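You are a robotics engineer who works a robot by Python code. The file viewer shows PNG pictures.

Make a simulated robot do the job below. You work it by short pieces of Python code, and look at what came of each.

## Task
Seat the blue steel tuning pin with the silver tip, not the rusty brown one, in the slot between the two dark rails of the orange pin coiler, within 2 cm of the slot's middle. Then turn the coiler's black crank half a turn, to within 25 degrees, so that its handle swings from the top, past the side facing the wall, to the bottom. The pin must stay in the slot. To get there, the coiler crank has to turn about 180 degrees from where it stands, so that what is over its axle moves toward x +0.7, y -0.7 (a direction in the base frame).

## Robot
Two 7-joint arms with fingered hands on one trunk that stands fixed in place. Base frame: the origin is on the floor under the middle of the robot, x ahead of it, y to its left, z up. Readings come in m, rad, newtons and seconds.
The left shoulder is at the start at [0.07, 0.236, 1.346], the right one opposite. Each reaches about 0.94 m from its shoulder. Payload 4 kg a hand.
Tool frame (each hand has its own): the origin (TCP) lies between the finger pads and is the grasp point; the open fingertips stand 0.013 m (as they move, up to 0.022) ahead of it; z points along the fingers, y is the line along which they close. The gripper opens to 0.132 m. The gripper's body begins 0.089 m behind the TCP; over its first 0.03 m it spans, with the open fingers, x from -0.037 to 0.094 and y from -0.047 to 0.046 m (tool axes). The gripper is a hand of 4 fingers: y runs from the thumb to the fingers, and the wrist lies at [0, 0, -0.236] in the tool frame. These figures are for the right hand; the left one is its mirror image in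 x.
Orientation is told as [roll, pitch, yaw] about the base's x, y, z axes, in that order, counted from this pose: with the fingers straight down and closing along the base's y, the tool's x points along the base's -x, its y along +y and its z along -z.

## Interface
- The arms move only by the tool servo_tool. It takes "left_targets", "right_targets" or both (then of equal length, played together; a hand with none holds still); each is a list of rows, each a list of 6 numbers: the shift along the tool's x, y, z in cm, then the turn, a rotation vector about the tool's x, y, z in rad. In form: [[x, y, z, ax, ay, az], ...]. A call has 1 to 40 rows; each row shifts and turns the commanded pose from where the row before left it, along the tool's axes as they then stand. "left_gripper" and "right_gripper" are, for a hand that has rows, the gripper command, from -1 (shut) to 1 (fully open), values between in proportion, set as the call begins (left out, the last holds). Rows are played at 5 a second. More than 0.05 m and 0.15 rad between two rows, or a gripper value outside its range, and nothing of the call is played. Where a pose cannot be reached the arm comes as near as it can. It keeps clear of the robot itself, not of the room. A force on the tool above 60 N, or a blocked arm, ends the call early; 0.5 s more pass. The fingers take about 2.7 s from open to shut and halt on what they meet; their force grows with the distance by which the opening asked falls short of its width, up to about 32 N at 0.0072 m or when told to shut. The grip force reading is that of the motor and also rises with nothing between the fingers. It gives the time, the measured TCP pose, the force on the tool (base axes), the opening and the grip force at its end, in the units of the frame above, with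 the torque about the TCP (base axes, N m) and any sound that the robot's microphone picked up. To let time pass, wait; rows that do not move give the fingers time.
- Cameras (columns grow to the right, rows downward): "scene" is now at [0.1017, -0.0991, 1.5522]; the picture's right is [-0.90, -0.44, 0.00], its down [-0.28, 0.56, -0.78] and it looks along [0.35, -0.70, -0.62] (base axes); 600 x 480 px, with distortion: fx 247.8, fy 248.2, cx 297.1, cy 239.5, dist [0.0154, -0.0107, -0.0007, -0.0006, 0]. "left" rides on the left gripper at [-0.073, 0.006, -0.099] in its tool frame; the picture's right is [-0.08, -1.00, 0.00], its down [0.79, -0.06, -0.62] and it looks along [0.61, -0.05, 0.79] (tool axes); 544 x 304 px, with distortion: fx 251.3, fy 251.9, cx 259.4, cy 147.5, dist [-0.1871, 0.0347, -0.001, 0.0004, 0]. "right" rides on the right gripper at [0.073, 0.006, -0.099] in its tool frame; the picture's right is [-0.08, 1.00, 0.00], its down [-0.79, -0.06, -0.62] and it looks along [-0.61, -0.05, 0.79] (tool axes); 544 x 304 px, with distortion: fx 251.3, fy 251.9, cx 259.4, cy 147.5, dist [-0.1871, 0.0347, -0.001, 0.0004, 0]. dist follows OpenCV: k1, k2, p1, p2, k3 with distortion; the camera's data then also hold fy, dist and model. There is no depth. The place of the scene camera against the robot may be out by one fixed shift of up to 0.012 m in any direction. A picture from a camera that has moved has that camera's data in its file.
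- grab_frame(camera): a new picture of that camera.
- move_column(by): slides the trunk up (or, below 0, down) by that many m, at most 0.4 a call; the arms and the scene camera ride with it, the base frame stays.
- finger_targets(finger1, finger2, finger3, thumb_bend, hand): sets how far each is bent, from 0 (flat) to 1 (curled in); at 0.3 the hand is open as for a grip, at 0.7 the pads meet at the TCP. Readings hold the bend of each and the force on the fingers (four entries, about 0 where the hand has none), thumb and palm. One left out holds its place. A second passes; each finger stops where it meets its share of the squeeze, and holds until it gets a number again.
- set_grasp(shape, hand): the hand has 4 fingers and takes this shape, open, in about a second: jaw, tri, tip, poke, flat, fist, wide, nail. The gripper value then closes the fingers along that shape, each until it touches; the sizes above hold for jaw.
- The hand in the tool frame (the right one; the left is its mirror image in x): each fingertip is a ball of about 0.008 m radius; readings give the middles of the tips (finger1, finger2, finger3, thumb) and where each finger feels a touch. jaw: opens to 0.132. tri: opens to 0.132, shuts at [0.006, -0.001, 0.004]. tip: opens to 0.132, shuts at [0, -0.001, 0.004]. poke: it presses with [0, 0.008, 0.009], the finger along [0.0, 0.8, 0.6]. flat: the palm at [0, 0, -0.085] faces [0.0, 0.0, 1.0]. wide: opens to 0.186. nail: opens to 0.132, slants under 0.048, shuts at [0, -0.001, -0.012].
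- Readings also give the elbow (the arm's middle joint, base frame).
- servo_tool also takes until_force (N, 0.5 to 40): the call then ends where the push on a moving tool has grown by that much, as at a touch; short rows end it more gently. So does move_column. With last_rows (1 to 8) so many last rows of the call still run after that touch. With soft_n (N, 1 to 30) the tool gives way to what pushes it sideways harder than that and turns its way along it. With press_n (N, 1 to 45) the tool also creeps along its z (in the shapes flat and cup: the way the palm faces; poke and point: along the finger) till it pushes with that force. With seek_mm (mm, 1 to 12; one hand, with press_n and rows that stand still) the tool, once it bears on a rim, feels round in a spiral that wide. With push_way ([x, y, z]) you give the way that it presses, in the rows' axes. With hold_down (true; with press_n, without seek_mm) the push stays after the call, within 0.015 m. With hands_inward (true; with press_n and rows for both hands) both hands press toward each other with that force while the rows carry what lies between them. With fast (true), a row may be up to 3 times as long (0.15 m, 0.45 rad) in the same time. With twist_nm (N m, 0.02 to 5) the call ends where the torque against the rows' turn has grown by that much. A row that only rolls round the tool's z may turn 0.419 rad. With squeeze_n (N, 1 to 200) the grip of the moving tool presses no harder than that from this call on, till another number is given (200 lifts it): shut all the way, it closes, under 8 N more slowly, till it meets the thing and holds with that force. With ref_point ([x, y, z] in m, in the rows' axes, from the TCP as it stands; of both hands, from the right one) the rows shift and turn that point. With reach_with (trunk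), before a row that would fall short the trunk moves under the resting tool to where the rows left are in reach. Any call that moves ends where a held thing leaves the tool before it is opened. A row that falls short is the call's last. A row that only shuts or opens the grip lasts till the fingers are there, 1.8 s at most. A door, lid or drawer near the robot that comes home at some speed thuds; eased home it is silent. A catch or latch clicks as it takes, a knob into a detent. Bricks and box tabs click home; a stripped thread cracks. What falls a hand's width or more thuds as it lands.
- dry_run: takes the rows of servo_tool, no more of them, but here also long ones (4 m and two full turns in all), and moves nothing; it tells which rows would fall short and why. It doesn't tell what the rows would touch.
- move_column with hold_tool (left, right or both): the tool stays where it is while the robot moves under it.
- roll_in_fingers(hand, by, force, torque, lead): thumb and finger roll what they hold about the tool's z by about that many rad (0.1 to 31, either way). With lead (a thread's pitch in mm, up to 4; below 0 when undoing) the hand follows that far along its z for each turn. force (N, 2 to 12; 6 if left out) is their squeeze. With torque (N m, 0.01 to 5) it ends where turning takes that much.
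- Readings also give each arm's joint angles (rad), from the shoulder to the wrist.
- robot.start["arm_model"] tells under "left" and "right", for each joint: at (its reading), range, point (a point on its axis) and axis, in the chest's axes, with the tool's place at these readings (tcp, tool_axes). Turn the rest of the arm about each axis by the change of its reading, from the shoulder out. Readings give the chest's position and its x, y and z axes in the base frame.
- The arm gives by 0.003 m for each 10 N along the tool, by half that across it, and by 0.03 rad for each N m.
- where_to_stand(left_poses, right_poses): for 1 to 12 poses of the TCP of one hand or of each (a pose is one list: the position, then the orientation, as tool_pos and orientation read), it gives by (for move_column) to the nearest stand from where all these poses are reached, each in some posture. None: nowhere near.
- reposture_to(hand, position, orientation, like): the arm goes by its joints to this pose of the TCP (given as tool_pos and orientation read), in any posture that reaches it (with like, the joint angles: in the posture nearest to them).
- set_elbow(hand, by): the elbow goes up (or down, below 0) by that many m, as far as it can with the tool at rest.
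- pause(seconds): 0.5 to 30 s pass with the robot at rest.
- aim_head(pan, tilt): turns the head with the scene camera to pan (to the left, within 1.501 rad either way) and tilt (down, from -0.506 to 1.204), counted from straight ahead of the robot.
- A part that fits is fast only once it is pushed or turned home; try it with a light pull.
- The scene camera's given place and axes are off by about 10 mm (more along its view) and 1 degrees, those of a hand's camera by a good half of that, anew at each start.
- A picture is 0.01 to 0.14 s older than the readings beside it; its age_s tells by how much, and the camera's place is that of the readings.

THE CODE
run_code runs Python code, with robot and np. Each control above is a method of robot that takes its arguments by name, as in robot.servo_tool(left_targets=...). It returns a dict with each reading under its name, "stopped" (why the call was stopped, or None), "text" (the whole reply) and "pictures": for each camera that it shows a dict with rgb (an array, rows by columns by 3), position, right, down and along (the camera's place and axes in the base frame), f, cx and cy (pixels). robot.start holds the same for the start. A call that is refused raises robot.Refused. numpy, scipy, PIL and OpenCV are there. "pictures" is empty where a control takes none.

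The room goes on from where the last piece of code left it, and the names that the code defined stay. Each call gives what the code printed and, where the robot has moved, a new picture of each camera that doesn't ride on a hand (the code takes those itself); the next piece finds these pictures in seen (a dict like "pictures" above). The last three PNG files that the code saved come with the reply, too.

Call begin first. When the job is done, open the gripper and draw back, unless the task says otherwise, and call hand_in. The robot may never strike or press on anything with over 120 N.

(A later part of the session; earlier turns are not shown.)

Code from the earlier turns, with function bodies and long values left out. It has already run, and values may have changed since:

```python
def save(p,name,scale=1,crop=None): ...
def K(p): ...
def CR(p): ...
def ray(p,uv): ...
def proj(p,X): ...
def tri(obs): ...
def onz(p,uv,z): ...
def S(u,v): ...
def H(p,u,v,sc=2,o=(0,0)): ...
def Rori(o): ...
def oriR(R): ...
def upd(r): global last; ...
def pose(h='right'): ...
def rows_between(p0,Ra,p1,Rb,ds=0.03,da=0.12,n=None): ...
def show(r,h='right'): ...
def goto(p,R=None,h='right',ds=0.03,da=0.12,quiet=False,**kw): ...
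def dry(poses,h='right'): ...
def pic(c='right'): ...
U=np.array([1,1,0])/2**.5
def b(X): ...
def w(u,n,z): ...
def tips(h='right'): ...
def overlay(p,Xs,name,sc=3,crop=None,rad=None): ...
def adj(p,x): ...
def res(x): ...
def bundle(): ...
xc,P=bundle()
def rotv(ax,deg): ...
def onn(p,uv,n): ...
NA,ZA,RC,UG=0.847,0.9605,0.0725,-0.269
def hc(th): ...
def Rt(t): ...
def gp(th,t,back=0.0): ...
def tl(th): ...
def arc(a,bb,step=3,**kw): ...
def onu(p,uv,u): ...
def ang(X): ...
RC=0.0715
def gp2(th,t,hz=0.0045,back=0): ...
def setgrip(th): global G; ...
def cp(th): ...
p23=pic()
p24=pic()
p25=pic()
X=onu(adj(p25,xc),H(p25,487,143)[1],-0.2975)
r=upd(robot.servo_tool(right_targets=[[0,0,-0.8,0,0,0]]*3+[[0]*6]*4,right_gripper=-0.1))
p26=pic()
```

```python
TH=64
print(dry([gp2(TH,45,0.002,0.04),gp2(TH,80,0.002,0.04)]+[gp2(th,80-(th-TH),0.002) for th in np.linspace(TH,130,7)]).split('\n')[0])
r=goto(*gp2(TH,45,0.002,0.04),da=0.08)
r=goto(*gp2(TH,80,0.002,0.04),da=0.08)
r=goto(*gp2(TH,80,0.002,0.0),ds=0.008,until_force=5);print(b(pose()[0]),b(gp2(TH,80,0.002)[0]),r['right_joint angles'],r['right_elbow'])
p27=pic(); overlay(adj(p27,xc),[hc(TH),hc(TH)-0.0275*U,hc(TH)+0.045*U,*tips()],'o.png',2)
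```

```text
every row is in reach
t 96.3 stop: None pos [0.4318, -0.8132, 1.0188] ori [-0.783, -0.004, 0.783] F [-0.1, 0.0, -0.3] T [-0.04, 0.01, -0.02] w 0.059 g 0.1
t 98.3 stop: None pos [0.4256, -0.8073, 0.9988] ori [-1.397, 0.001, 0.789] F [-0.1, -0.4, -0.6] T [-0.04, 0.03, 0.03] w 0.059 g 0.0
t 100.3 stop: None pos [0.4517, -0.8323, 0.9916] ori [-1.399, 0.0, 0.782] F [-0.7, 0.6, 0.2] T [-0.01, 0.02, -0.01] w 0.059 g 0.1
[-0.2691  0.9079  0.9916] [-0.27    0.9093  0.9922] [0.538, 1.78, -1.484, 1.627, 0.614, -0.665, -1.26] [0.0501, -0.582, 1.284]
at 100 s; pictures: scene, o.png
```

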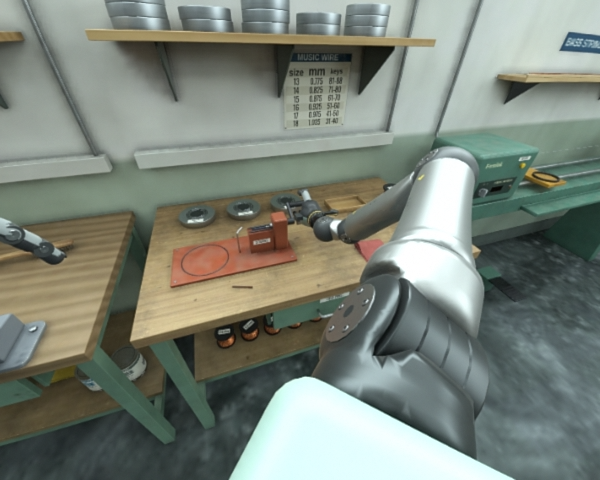

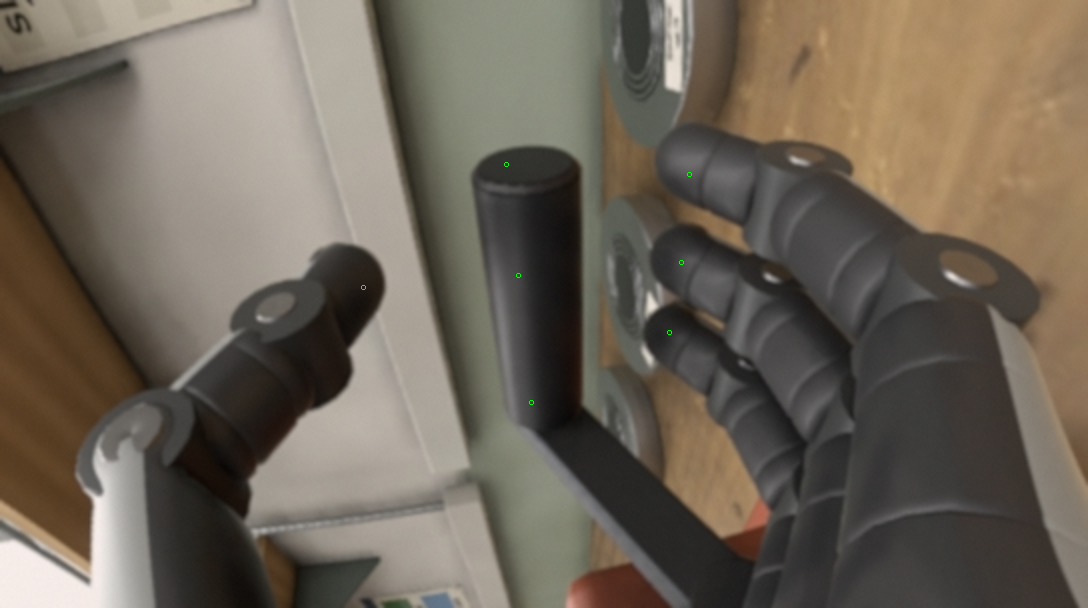

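```python
X=onu(adj(p27,xc),H(p27,527,166)[1],-0.2975);print(X,ang(X)); p,R=pose(); print(R.T@(w(*X)-p))
r=upd(robot.servo_tool(right_targets=[[0.1,0.35,0.15,0,0,0]])); 
r=upd(robot.servo_tool(right_targets=[[0]*6]*8,right_gripper=-1,squeeze_n=12)); show(r); print(b(pose()[0]),r['right_finger forces'],r['right_fingertips'],r.get('right_touch'),r.get('right_mean force'))
setgrip(66)
p28=pic(); save(p28,'o.png',2)
r=arc(66,82,step=2,until_force=15)
if not r['stopped']: r=arc(82,98,step=2,until_force=15)
p29=pic(); save(p29,'o2.png',2)
```

```text
[-0.2975  0.9088  0.9881] (np.float64(65.96524378984411), np.float64(0.06770587134267177))
[0.0284 0.0033 0.0016]
t 104.4 stop: None pos [0.4505, -0.8334, 0.989] ori [-1.397, 0.0, 0.782] F [0.1, 0.4, 0.8] T [0.05, 0.0, -0.06] w 0.0168 g 11.7
[-0.2708  0.9079  0.989 ] [5.4, 4.8, 3.9, 0.1, 10.8, 0.1] [[0.0231, 0.017, 0.0051], [-0.0001, 0.0173, 0.0047], [-0.0233, 0.0175, 0.0046], [0.0003, -0.0169, 0.0037]] [[0.0225, 0.0117, 0.0047], [0.0004, 0.0102, 0.0048], [-0.0223, 0.0107, 0.0052], [0.0006, -0.0095, 0.002]] [-0.32, 0.18, -0.13]
t 107.2 stop: None pos [0.4547, -0.838, 0.9718] ori [-1.124, 0.003, 0.782] F [-3.2, -1.2, 0.8] T [0.06, 0.03, -0.06] w 0.0167 g 12.0
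th 82 pos [-0.271   0.9141  0.9718] want [-0.2708  0.9134  0.9711] F tang -0.4 rad -0.6 ax -1.4 [4.6, 4.4, 3.5, 0.1, 12.1, 0.1] [[0.0229, 0.0108, 0.0048], [0.0, 0.0114, 0.0049], [-0.0225, 0.0115, 0.0052], [0.0005, -0.0108, 0.0027]]
[]
t 109.3 stop: None pos [0.4561, -0.8385, 0.9544] ori [-0.841, -0.001, 0.785] F [-2.3, -1.4, 0.4] T [-0.01, 0.01, -0.02] w 0.0167 g 11.8
th 98 pos [-0.2704  0.9154  0.9544] want [-0.2708  0.9137  0.9524] F tang -0.2 rad -1.1 ax -2.9 [4.5, 4.4, 3.7, 0.1, 12.0, 0.0] [[0.022, 0.0104, 0.0044], [-0.0002, 0.0109, 0.005], [-0.0234, 0.0112, 0.0053], [0.0003, -0.011, 0.0035]]
[]
at 109 s; pictures: scene, o.png, o2.png
```

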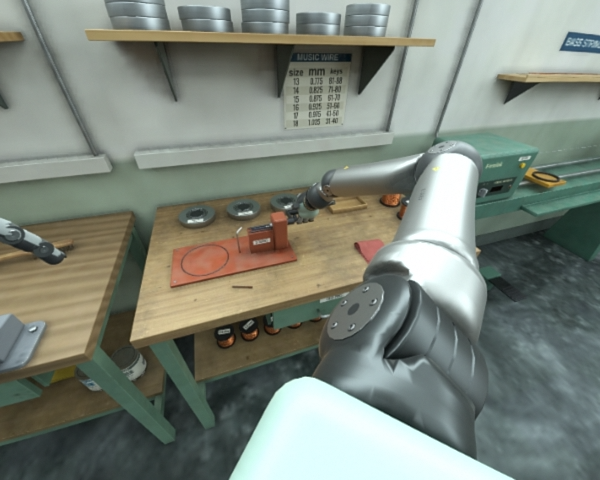

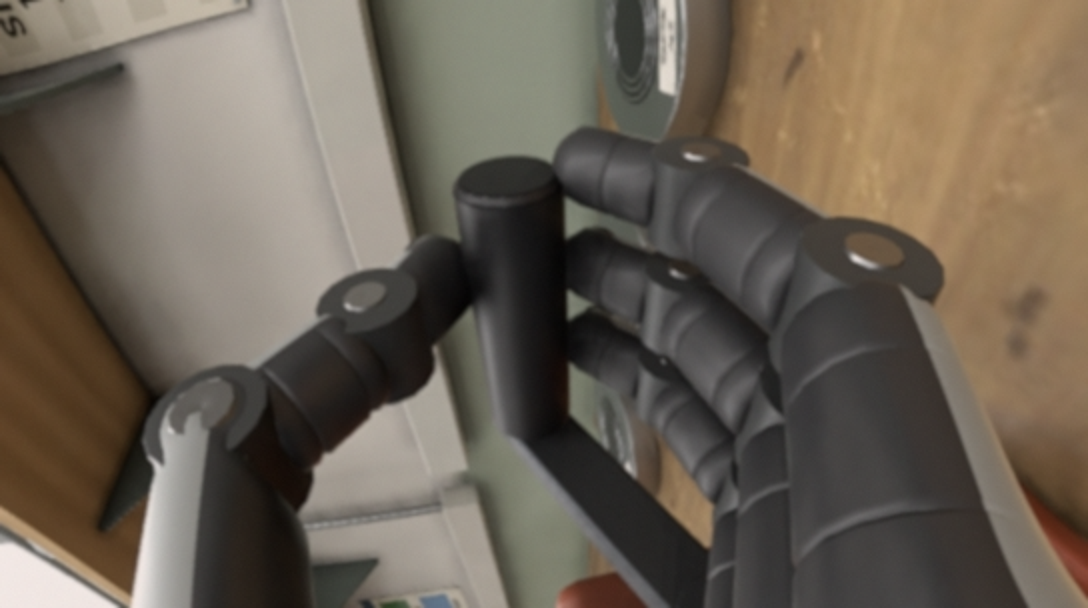

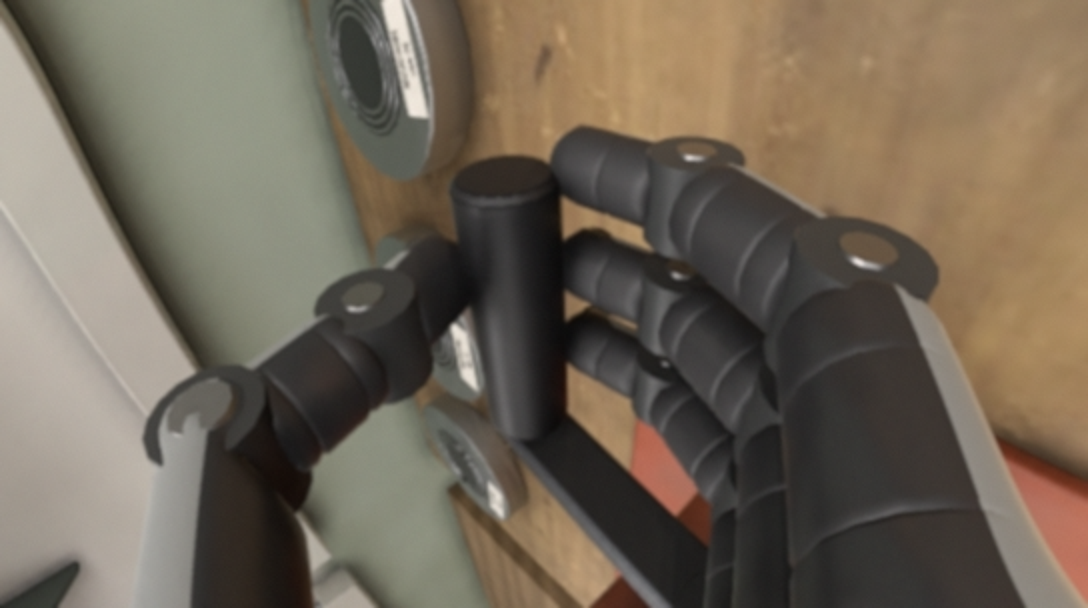

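```python
print(dry([cp(t) for t in (105,112,119,126)]).split('\n')[0])
r=arc(98,112,step=2,until_force=15)
if not r['stopped']: r=arc(112,126,step=2,until_force=15)
print(r['right_joint angles'])
p30=pic(); save(p30,'o2.png',2)
```

```text
every row is in reach
t 111.3 stop: None pos [0.453, -0.836, 0.9383] ori [-0.594, -0.001, 0.781] F [-2.5, -2.1, -0.9] T [-0.01, 0.02, 0.01] w 0.0167 g 12.7
th 112 pos [-0.2708  0.9115  0.9383] want [-0.2708  0.9098  0.9365] F tang 0.2 rad -1.3 ax -2.3 [4.1, 4.5, 3.8, 0.0, 12.0, 0.0] [[0.023, 0.0104, 0.0049], [-0.0005, 0.0105, 0.0053], [-0.0229, 0.0111, 0.0048], [0.0001, -0.0111, 0.0032]]
[]
t 113.3 stop: None pos [0.4484, -0.8311, 0.923] ori [-0.354, 0.0, 0.785] F [-0.7, -3.9, -0.5] T [0.0, 0.02, -0.02] w 0.0167 g 12.1
th 126 pos [-0.2706  0.9047  0.923 ] want [-0.2708  0.9021  0.922 ] F tang -0.5 rad -0.3 ax -2.8 [4.1, 3.4, 3.8, 0.1, 12.9, 0.1] [[0.0229, 0.0096, 0.0051], [0.0003, 0.0099, 0.005], [-0.0232, 0.0093, 0.0049], [0.0005, -0.011, 0.0031]]
[]
[0.946, 1.398, -0.789, 0.812, -1.257, -0.23, -1.482]
at 113 s; pictures: scene, o2.png
```

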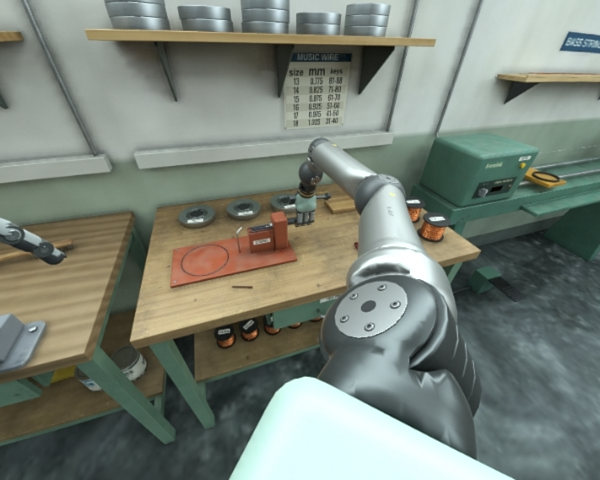

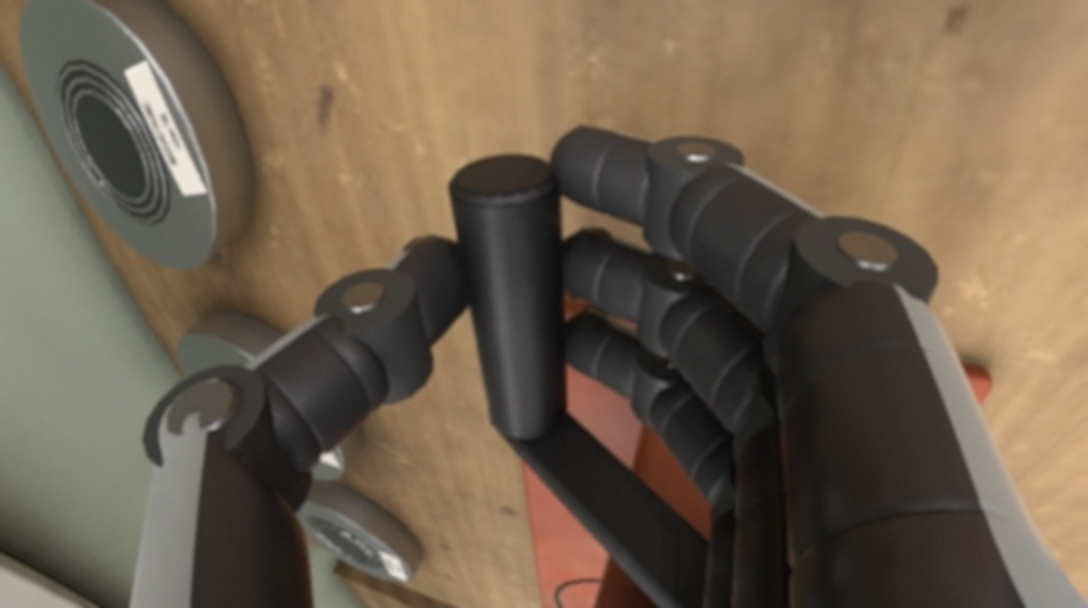

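```python
r=upd(robot.servo_tool(right_targets=[[0]*6]*5,right_gripper=-0.25)); show(r)
p,R=pose(); hp=p+R[:,2]*0.001; print(b(hp),ang(b(hp)))
Rn=Rt(62); pn=hp-Rn[:,2]*0.001; pn=pn+U*(-0.2715-pn@U)
print(dry([(pn,Rn)]+[gp2(th,62-(th-125),0.001) for th in np.linspace(130,182,6)]).split('\n')[0])
r=goto(pn,Rn,da=0.04,until_force=5); print(b(pose()[0]),b(pn),r['right_joint angles'],r['right_elbow'])
p31=pic(); save(p31,'o.png',2)
save(pic('scene'),'s.png',6,(220,130,380,280))
```

```text
t 116.3 stop: None pos [0.4468, -0.8314, 0.9255] ori [-0.355, 0.001, 0.783] F [-0.4, -0.8, -0.4] T [0.03, 0.02, 0.01] w 0.048 g 0.1
[-0.272   0.9042  0.9246] (np.float64(122.15322210233742), np.float64(0.06752845278595161))
every row is in reach
t 121.1 stop: None pos [0.4478, -0.8315, 0.9237] ori [-1.079, -0.003, 0.789] F [-0.3, 0.1, -0.4] T [-0.02, -0.06, -0.02] w 0.048 g 0.1
[-0.2713  0.9046  0.9237] [-0.2715  0.9033  0.925 ] [0.497, 1.782, -1.335, 1.581, 0.141, -0.485, -1.035] [0.0572, -0.5816, 1.289]
at 121 s; pictures: scene, o.png, s.png
```

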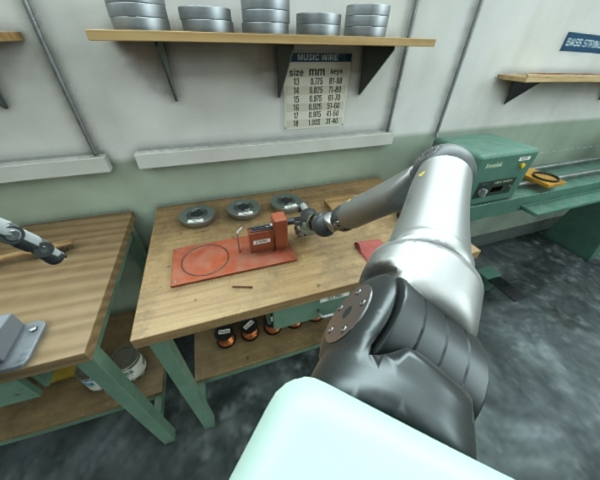

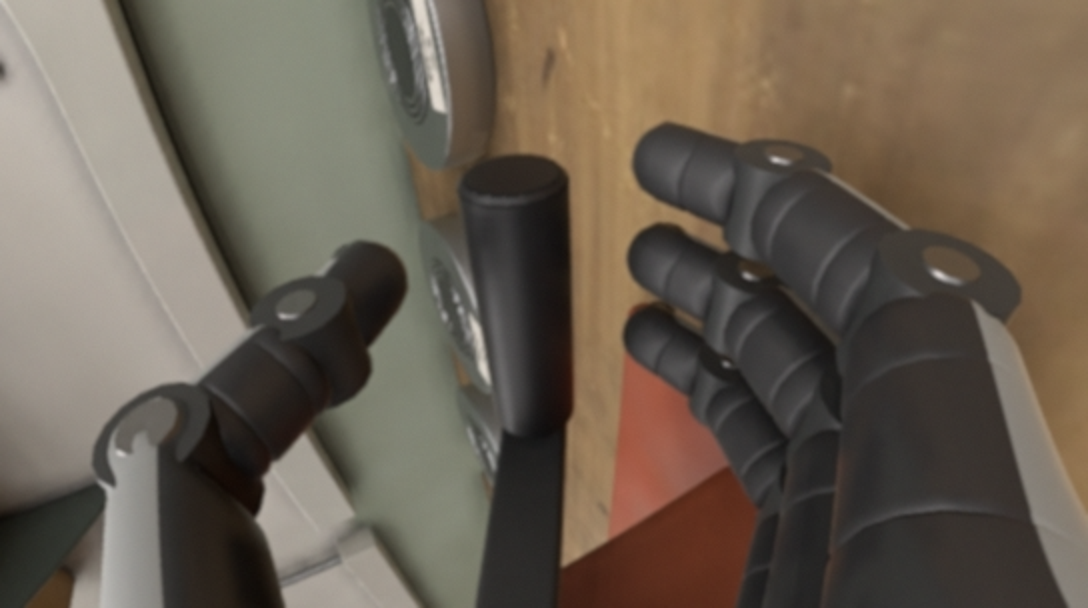

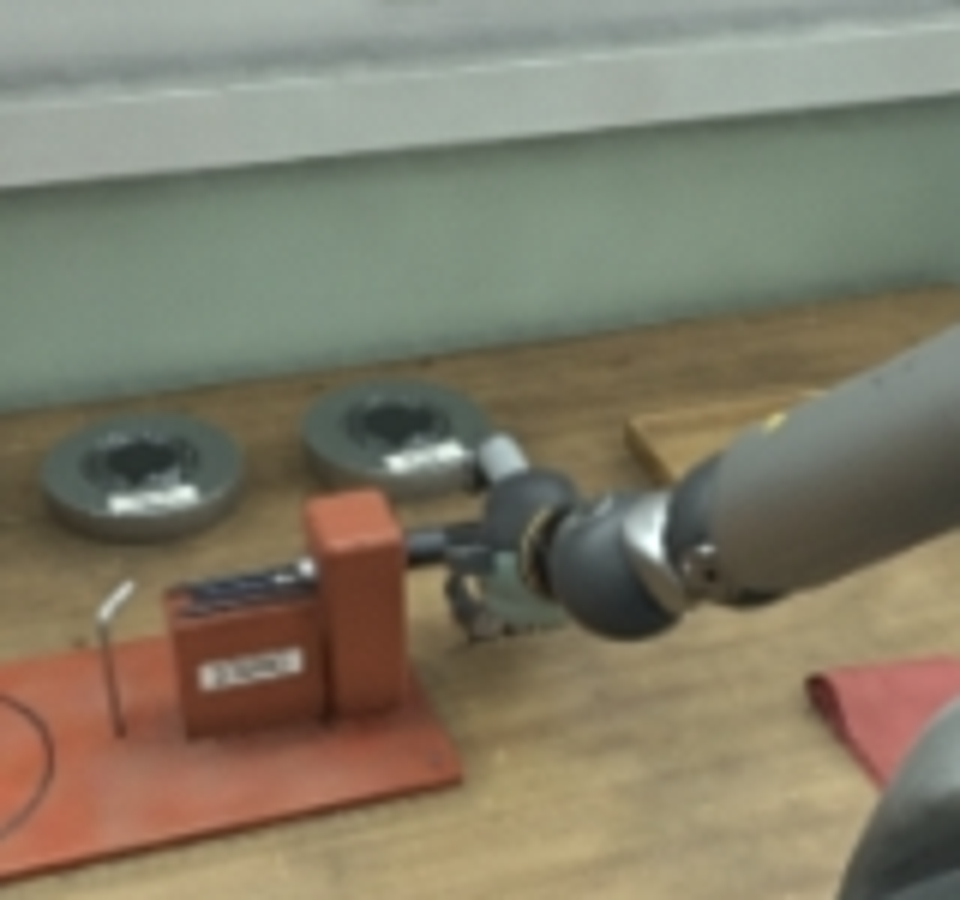

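```python
r=upd(robot.servo_tool(right_targets=[[0,0.1,0,0,0,0]])); 
r=upd(robot.servo_tool(right_targets=[[0]*6]*8,right_gripper=-1,squeeze_n=12)); show(r); print(b(pose()[0]),r['right_finger forces'],r.get('right_touch'),r.get('right_mean force'))
setgrip(124)
print(dry([cp(t) for t in (135,150,165,180)]).split('\n')[0])
for a0,a1 in((124,142),(142,160),(160,180)):
    r=arc(a0,a1,step=2,until_force=15)
    if r['stopped']: break
print(r['right_joint angles'])
p32=pic(); save(p32,'o.png',2)
save(pic('scene'),'s.png',6,(220,130,380,280))
```

```text
t 125.1 stop: None pos [0.4481, -0.8303, 0.9222] ori [-1.077, -0.003, 0.791] F [-0.8, -0.2, -0.4] T [0.01, 0.04, 0.09] w 0.0175 g 11.8
[-0.2703  0.904   0.9222] [3.1, 4.5, 5.0, 0.0, 10.0, 0.1] [[0.0227, 0.0091, 0.0041], [0.0002, 0.0104, 0.0055], [-0.0228, 0.0106, 0.0052], [0.0004, -0.0119, 0.0029]] [-0.42, 0.21, -0.16]
every row is in reach
t 127.5 stop: None pos [0.4377, -0.8204, 0.9075] ori [-0.764, -0.002, 0.791] F [1.3, -2.0, 0.2] T [-0.01, 0.01, 0.04] w 0.0172 g 12.6
th 142 pos [-0.2706  0.8896  0.9075] want [-0.2703  0.8893  0.9065] F tang -2.1 rad 1.7 ax -1.1 [2.9, 4.1, 4.7, 0.0, 11.4, 0.1] [[0.0233, 0.0095, 0.0041], [-0.0001, 0.0101, 0.0051], [-0.0228, 0.0095, 0.0051], [0.0002, -0.0116, 0.0044]]
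[]
t 130.5 stop: None pos [0.4241, -0.8071, 0.8963] ori [-0.456, -0.002, 0.79] F [-0.6, -2.7, -0.9] T [-0.01, -0.02, 0.0] w 0.0174 g 12.4
th 160 pos [-0.2708  0.8706  0.8963] want [-0.2703  0.8706  0.896 ] F tang -0.9 rad 0.5 ax -0.9 [3.5, 4.0, 4.4, 0.0, 12.5, 0.0] [[0.0229, 0.0083, 0.0039], [-0.0001, 0.0092, 0.0048], [-0.0234, 0.0095, 0.005], [0.0001, -0.0117, 0.0036]]
[]
t 133.9 stop: None pos [0.4069, -0.7899, 0.8935] ori [-0.106, -0.005, 0.784] F [2.6, -1.5, -0.1] T [-0.01, 0.01, 0.02] w 0.0171 g 12.1
th 180 pos [-0.2708  0.8463  0.8935] want [-0.2703  0.8471  0.8919] F tang -0.3 rad -0.2 ax 0.3 [3.2, 3.9, 3.6, 0.0, 12.2, 0.1] [[0.023, 0.0094, 0.0039], [0.0011, 0.0092, 0.0052], [-0.0237, 0.0096, 0.0047], [-0.0001, -0.0122, 0.0036]]
[]
[1.145, 1.314, -1.005, 0.614, -1.463, -0.185, -1.536]
at 134 s; pictures: scene, o.png, s.png
```

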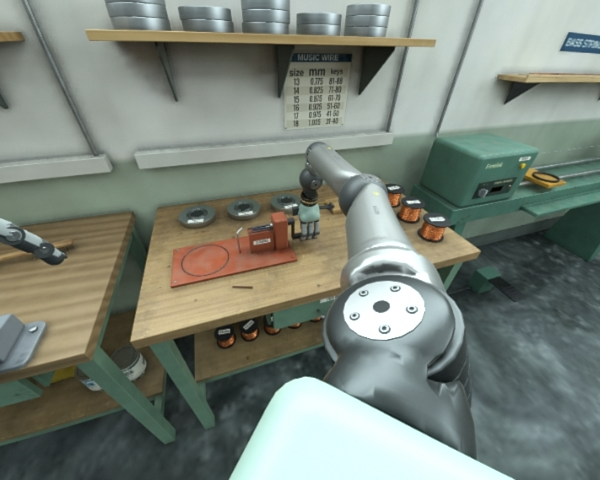

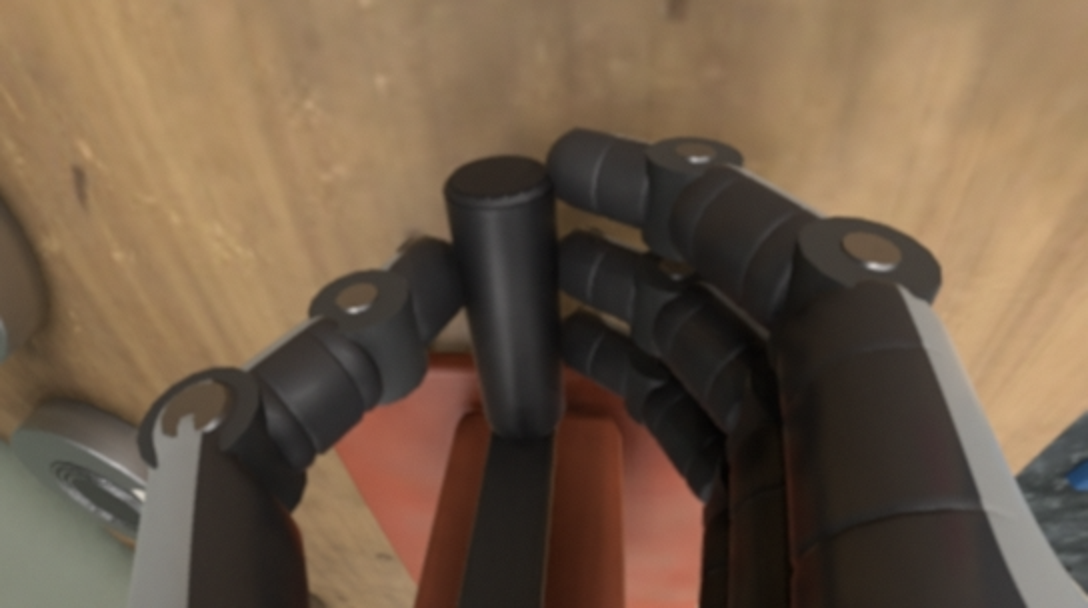

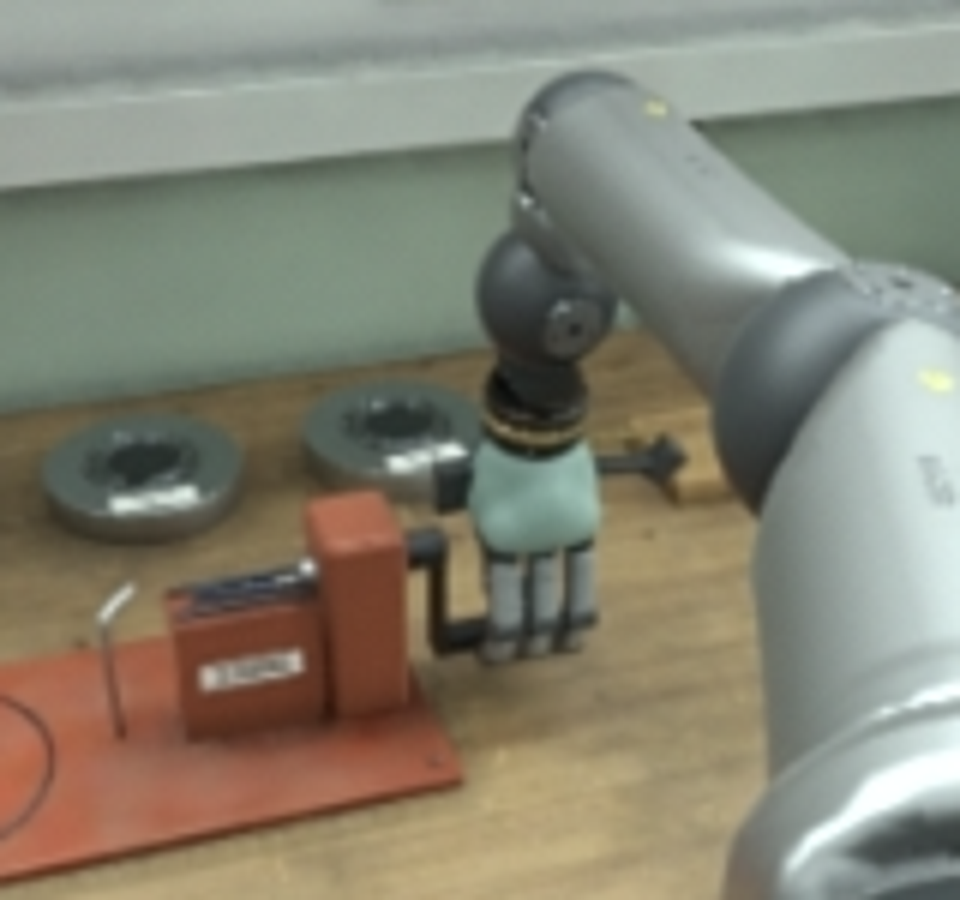

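```python
r=upd(robot.servo_tool(right_targets=[[0]*6]*6,right_gripper=-0.1)); show(r)
print(dry([(w(-0.285,0.842,0.94),Rt(12)),(w(-0.30,0.83,1.0),Rt(15))]).split('\n')[0])
r=goto(w(-0.285,0.842,0.94),Rt(12),ds=0.008,until_force=6)
p33=pic(); overlay(adj(p33,xc),[w(-0.2975,NA+0.07*np.sin(t),ZA+0.07*np.cos(t)) for t in np.radians([155,180,205])],'o.png',2)
r=goto(w(-0.30,0.82,1.07),Rt(15),ds=0.015)
p34=pic(); overlay(adj(p34,xc),[w(-0.2975,NA+0.07*np.sin(t),ZA+0.07*np.cos(t)) for t in np.radians([155,180,205])],'o2.png',2)
print(r['right_joint angles'])
print(dry([(w(-0.13,0.82,1.09),Rt(12))]).split('\n')[0])
```

```text
t 136.7 stop: None pos [0.4065, -0.7896, 0.8931] ori [-0.104, -0.005, 0.784] F [0.2, 0.3, 0.7] T [0.02, -0.01, 0.0] w 0.0595 g 0.1
every row is in reach
t 139.9 stop: None pos [0.3945, -0.7971, 0.9388] ori [-0.202, -0.001, 0.784] F [0.8, -0.3, 0.2] T [-0.03, -0.01, 0.02] w 0.0595 g 0.0
t 142.1 stop: None pos [0.3864, -0.7947, 0.971] ori [-0.218, 0.003, 0.787] F [-0.7, 0.0, -0.4] T [0.02, 0.01, 0.04] w 0.0595 g 0.0
[1.342, 1.553, -1.19, 1.021, -1.482, -0.141, -1.335]
right hand would fall short: row 1 (row 1: joint 5 at its end (1 is at the shoulder); short by 0.199 m and 0.0 rad; another posture of the arm reaches the last pose; with reach_with the robot looks for a place from which the rows are in reach)
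at 142 s; pictures: scene, o.png, o2.png
```

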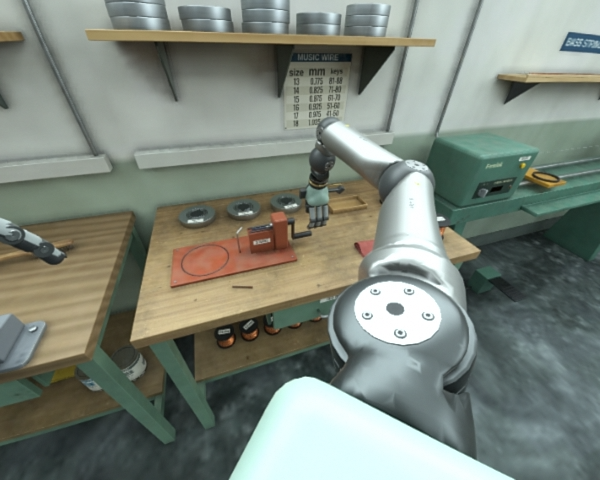

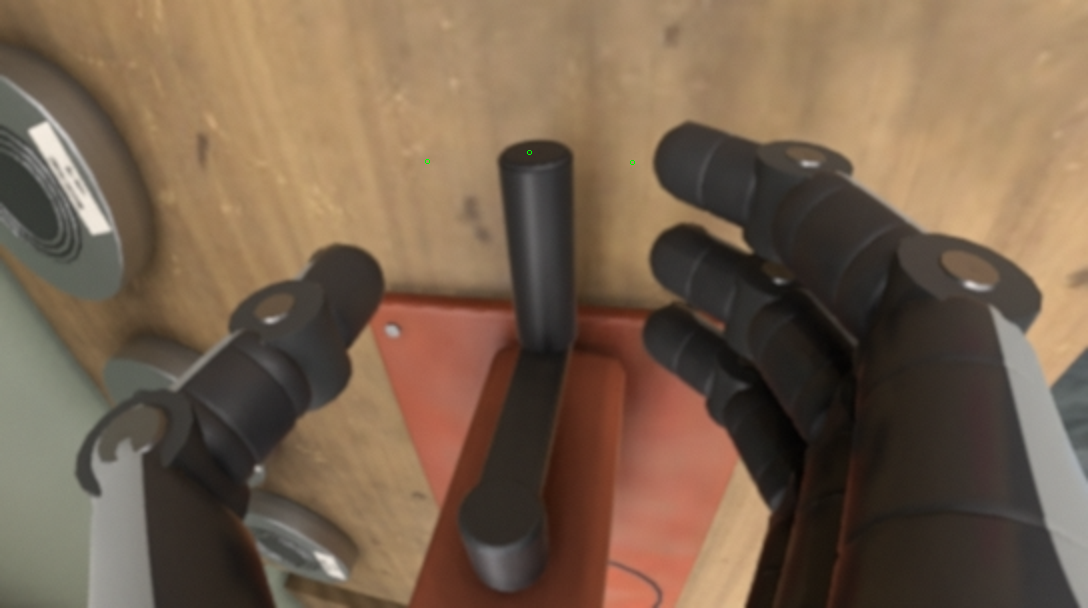

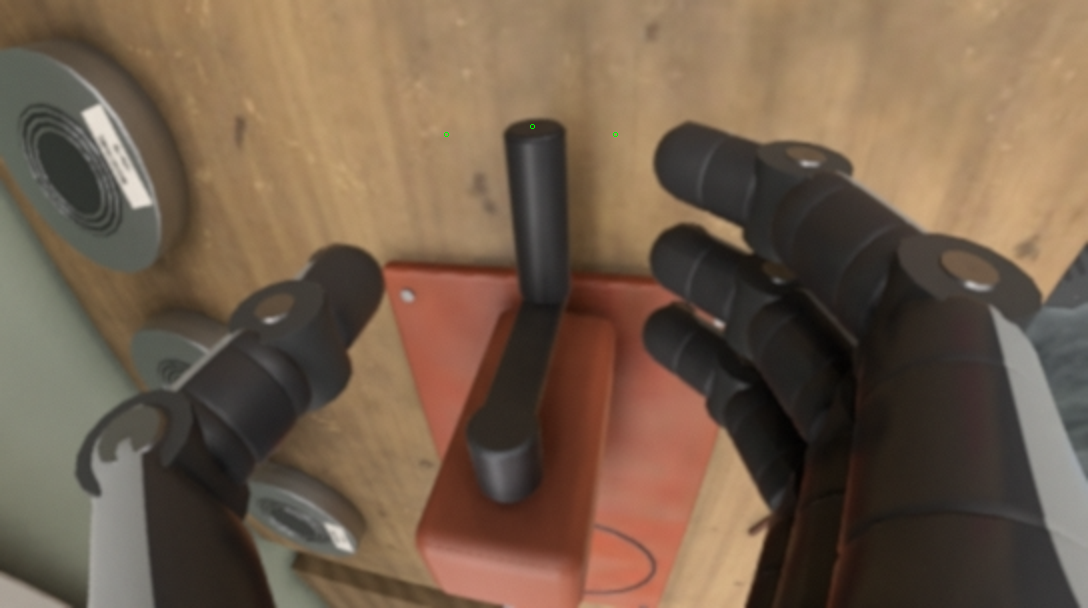

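```python
print(r['text'].split('\n')[-4:])
r=upd(robot.move_column(by=0.13)); show(r); print(b(pose()[0]))
r=upd(robot.set_elbow(hand='right',by=0.12)); show(r); print(b(pose()[0]),r['right_joint angles'],r['right_elbow'])
print(dry([(w(-0.13,0.80,1.09),Rt(15))]).split('\n')[0])
```

```text
['trunk travel left (down, up): [-0.724, 0.216]', 'chest position: [0.0017, -0.0044, 1.2456]', 'chest axes: [[1.0, 0.0, -0.0025], [0.0, 1.0, 0.0032], [0.0025, -0.0032, 1.0]]', 'head pan, tilt: [-1.11, 0.667]']
t 144.2 stop: None pos [0.3876, -0.7952, 1.0982] ori [-0.218, 0.003, 0.787] F [0.0, 0.6, -0.3] T [0.02, 0.02, 0.0] w 0.0595 g 0.0
[-0.2882  0.8364  1.0982]
t 144.7 stop: None pos [0.3859, -0.7947, 1.1003] ori [-0.218, 0.003, 0.787] F [-0.5, 0.5, -0.2] T [0.01, 0.0, -0.03] w 0.0595 g 0.0
[-0.2891  0.8348  1.1003] [1.653, 1.555, -1.511, 1.026, -1.477, -0.131, -1.332] [0.1057, -0.5807, 1.3785]
every row is in reach
at 145 s; pictures: scene
```

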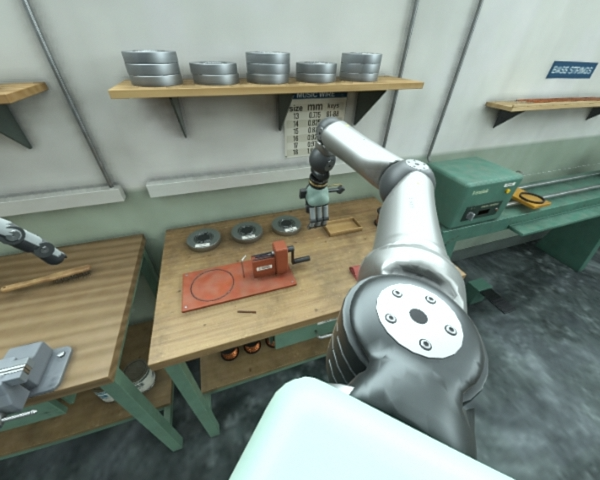

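```python
r=goto(w(-0.11,0.81,1.09),Rt(15),ds=0.02,right_gripper=1,squeeze_n=200); print(b(pose()[0]))
p35=pic(); overlay(adj(p35,xc),[w(-0.11,NA,0.959)],'o.png',4,(130,0,400,200))
print(dry([(w(-0.15,0.66,1.15),Rt(25))]).split('\n')[0])
r=goto(w(-0.15,0.66,1.15),Rt(25),ds=0.025); print(b(pose()[0]))
r=upd(robot.pause(seconds=2))
p36=pic(); save(p36,'o2.png',2)
save(pic('scene'),'s.png',5,(150,180,400,380))
```

```text
t 148.1 stop: None pos [0.4956, -0.6505, 1.0903] ori [-0.257, -0.001, 0.784] F [-0.3, 0.1, -0.1] T [-0.01, 0.02, 0.01] w 0.1322 g 0.1
[-0.1095  0.8104  1.0903]
right hand would fall short: row 1 (row 1: joint 5 at its end (1 is at the shoulder); short by 0.121 m and 0.122 rad; another posture of the arm reaches the last pose; with reach_with the robot looks for a place from which the rows are in reach)
t 152.0 stop: None pos [0.4563, -0.6283, 1.1081] ori [-0.317, 0.0, 0.782] F [0.7, 0.3, -0.7] T [0.04, 0.06, -0.04] w 0.1322 g 0.2
[-0.1216  0.7669  1.1081]
at 154 s; pictures: scene, o.png, o2.png, s.png
```

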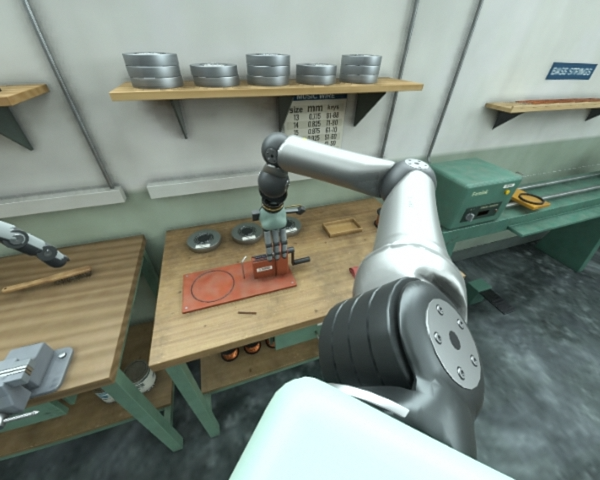

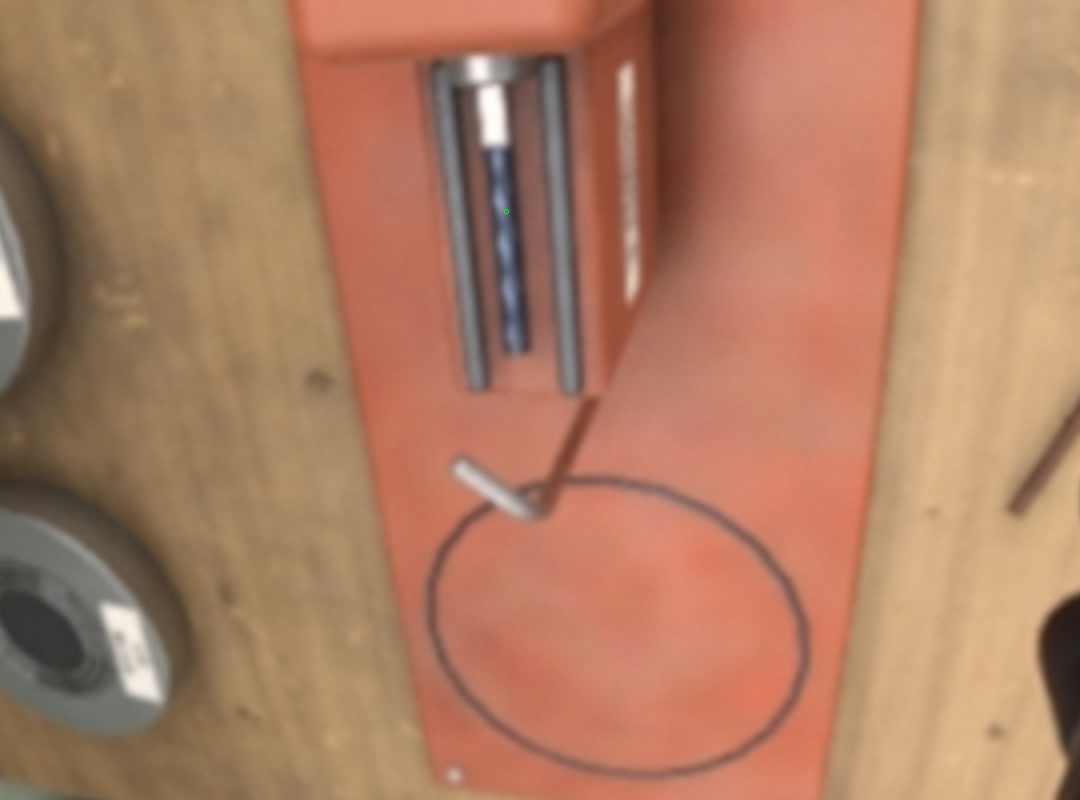

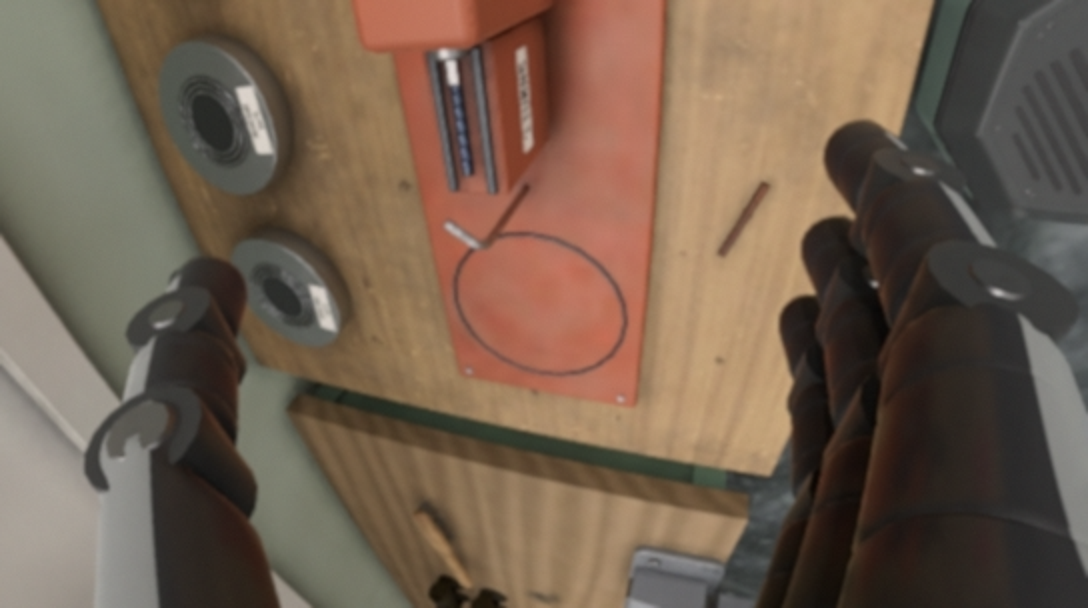

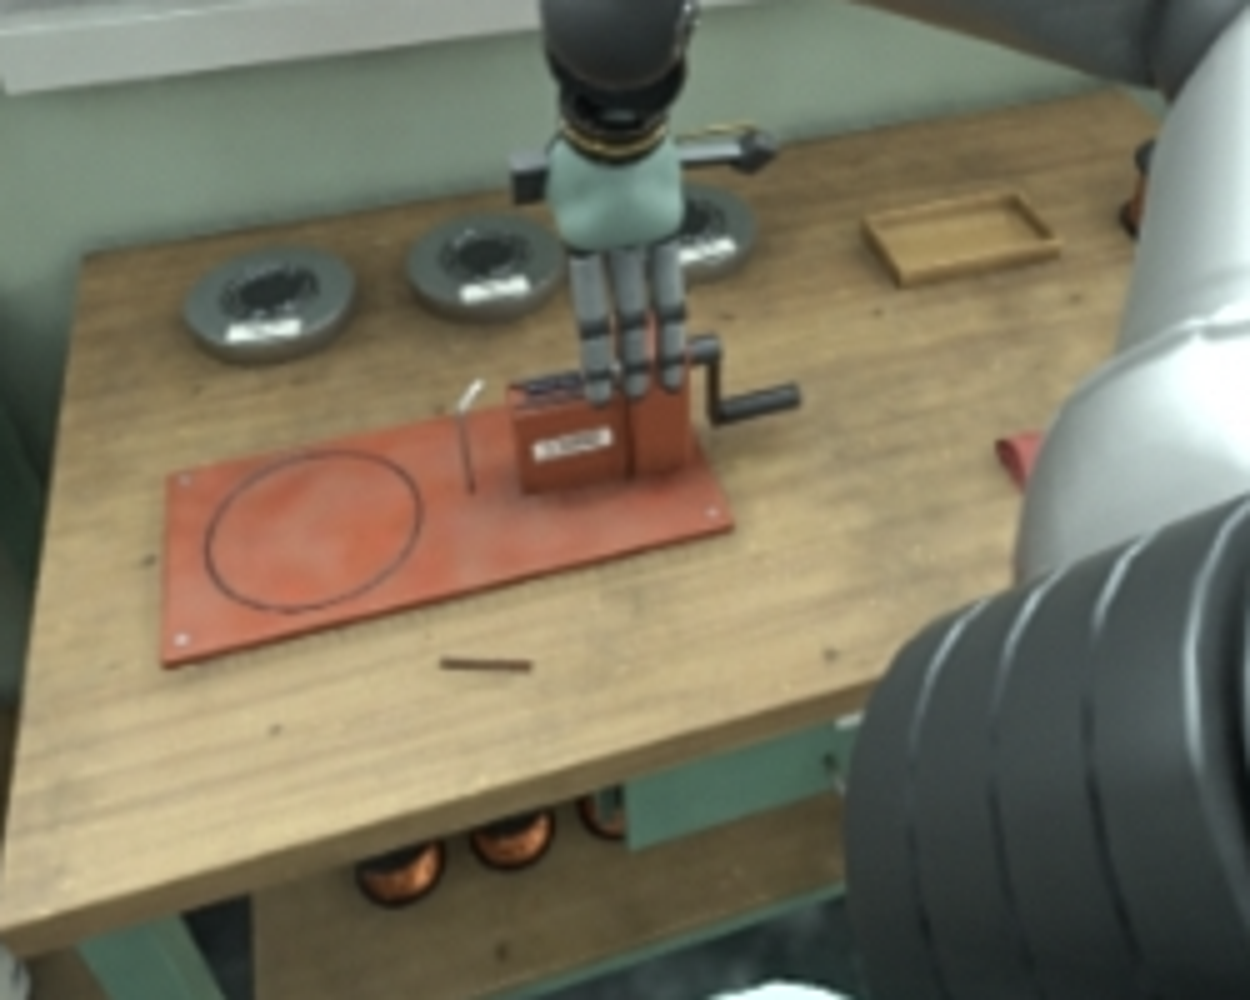

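```python
r=upd(robot.move_column(by=0.07)); show(r); print(b(pose()[0]))
a=adj(p35,xc)
e=[b(onz(a,H(a,*uv,4,(130,0))[1],0.959)) for uv in [(490,84),(517,354),(441,62),(479,390),(552,58),(571,394)]]
print('pin mid',(e[0]+e[1])/2,'slot mid',np.mean(e[2:],0))
X=onu(adj(p34,xc),H(p34,535,129)[1],-0.2975);print('crank',ang(X)[0]%360)
save(pic('scene'),'s.png',5,(150,180,400,380))
```

```text
t 155.4 stop: None pos [0.4551, -0.6272, 1.1769] ori [-0.315, 0.002, 0.782] F [0.8, -0.2, 0.3] T [0.0, -0.01, -0.02] w 0.1322 g 0.0
[-0.1217  0.7653  1.1769]
pin mid [-0.1064  0.8479  0.959 ] slot mid [-0.1037  0.8465  0.959 ]
crank 181.2849299773049
at 155 s; pictures: scene, s.png
```

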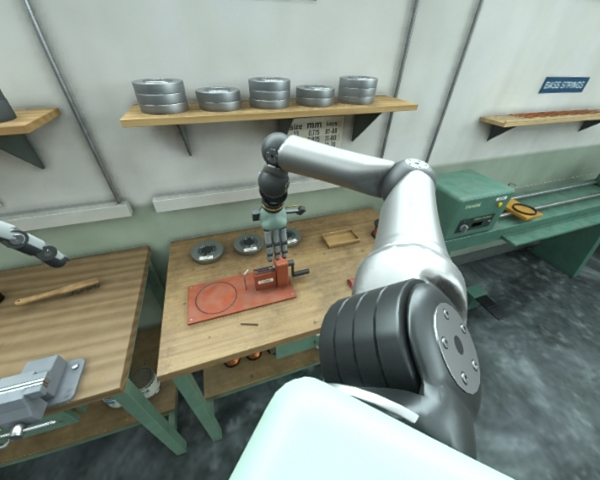

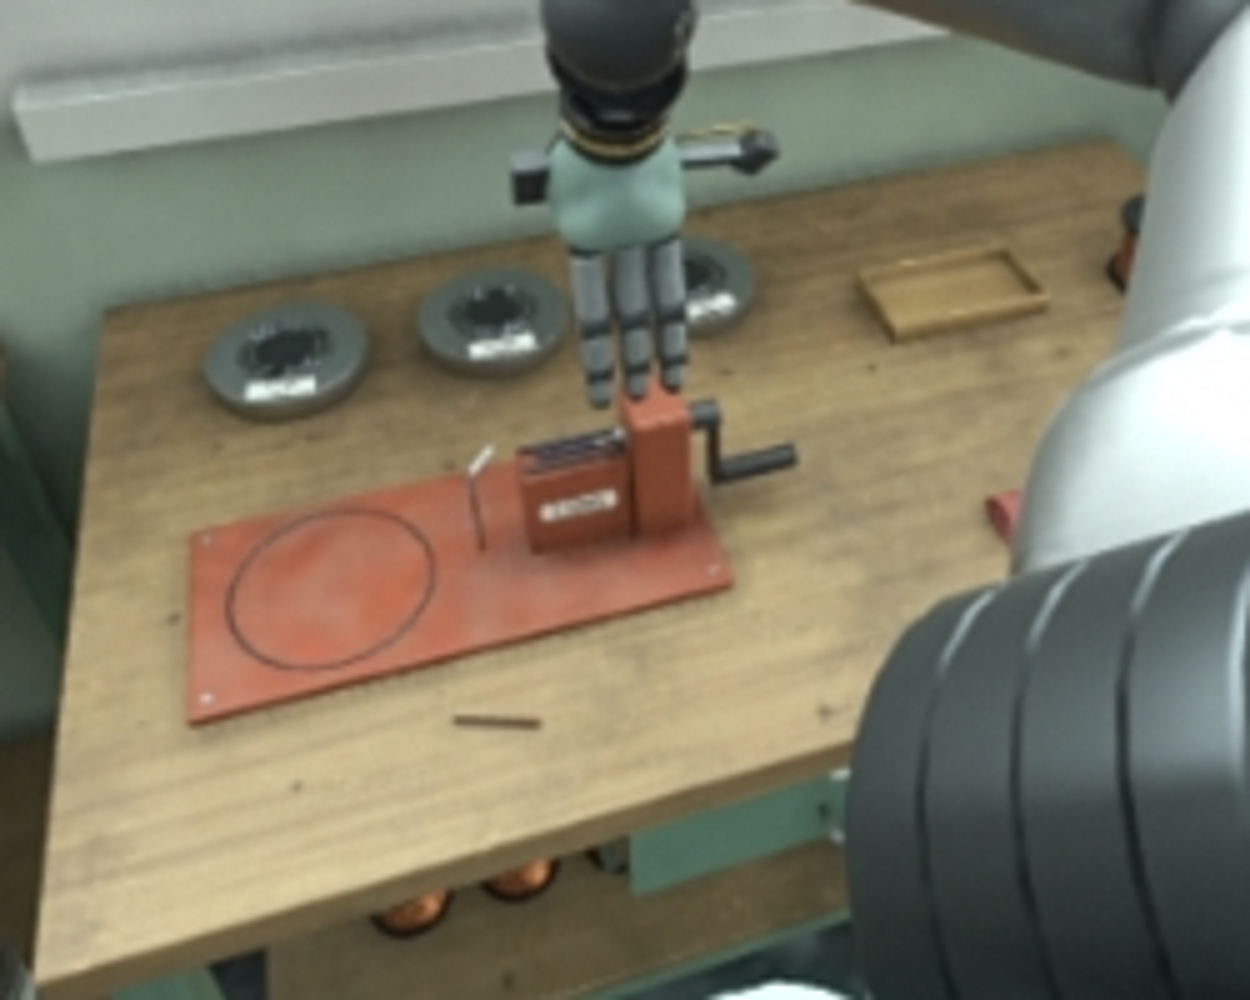

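Request:
hand_in()

```text
Handed in.
```

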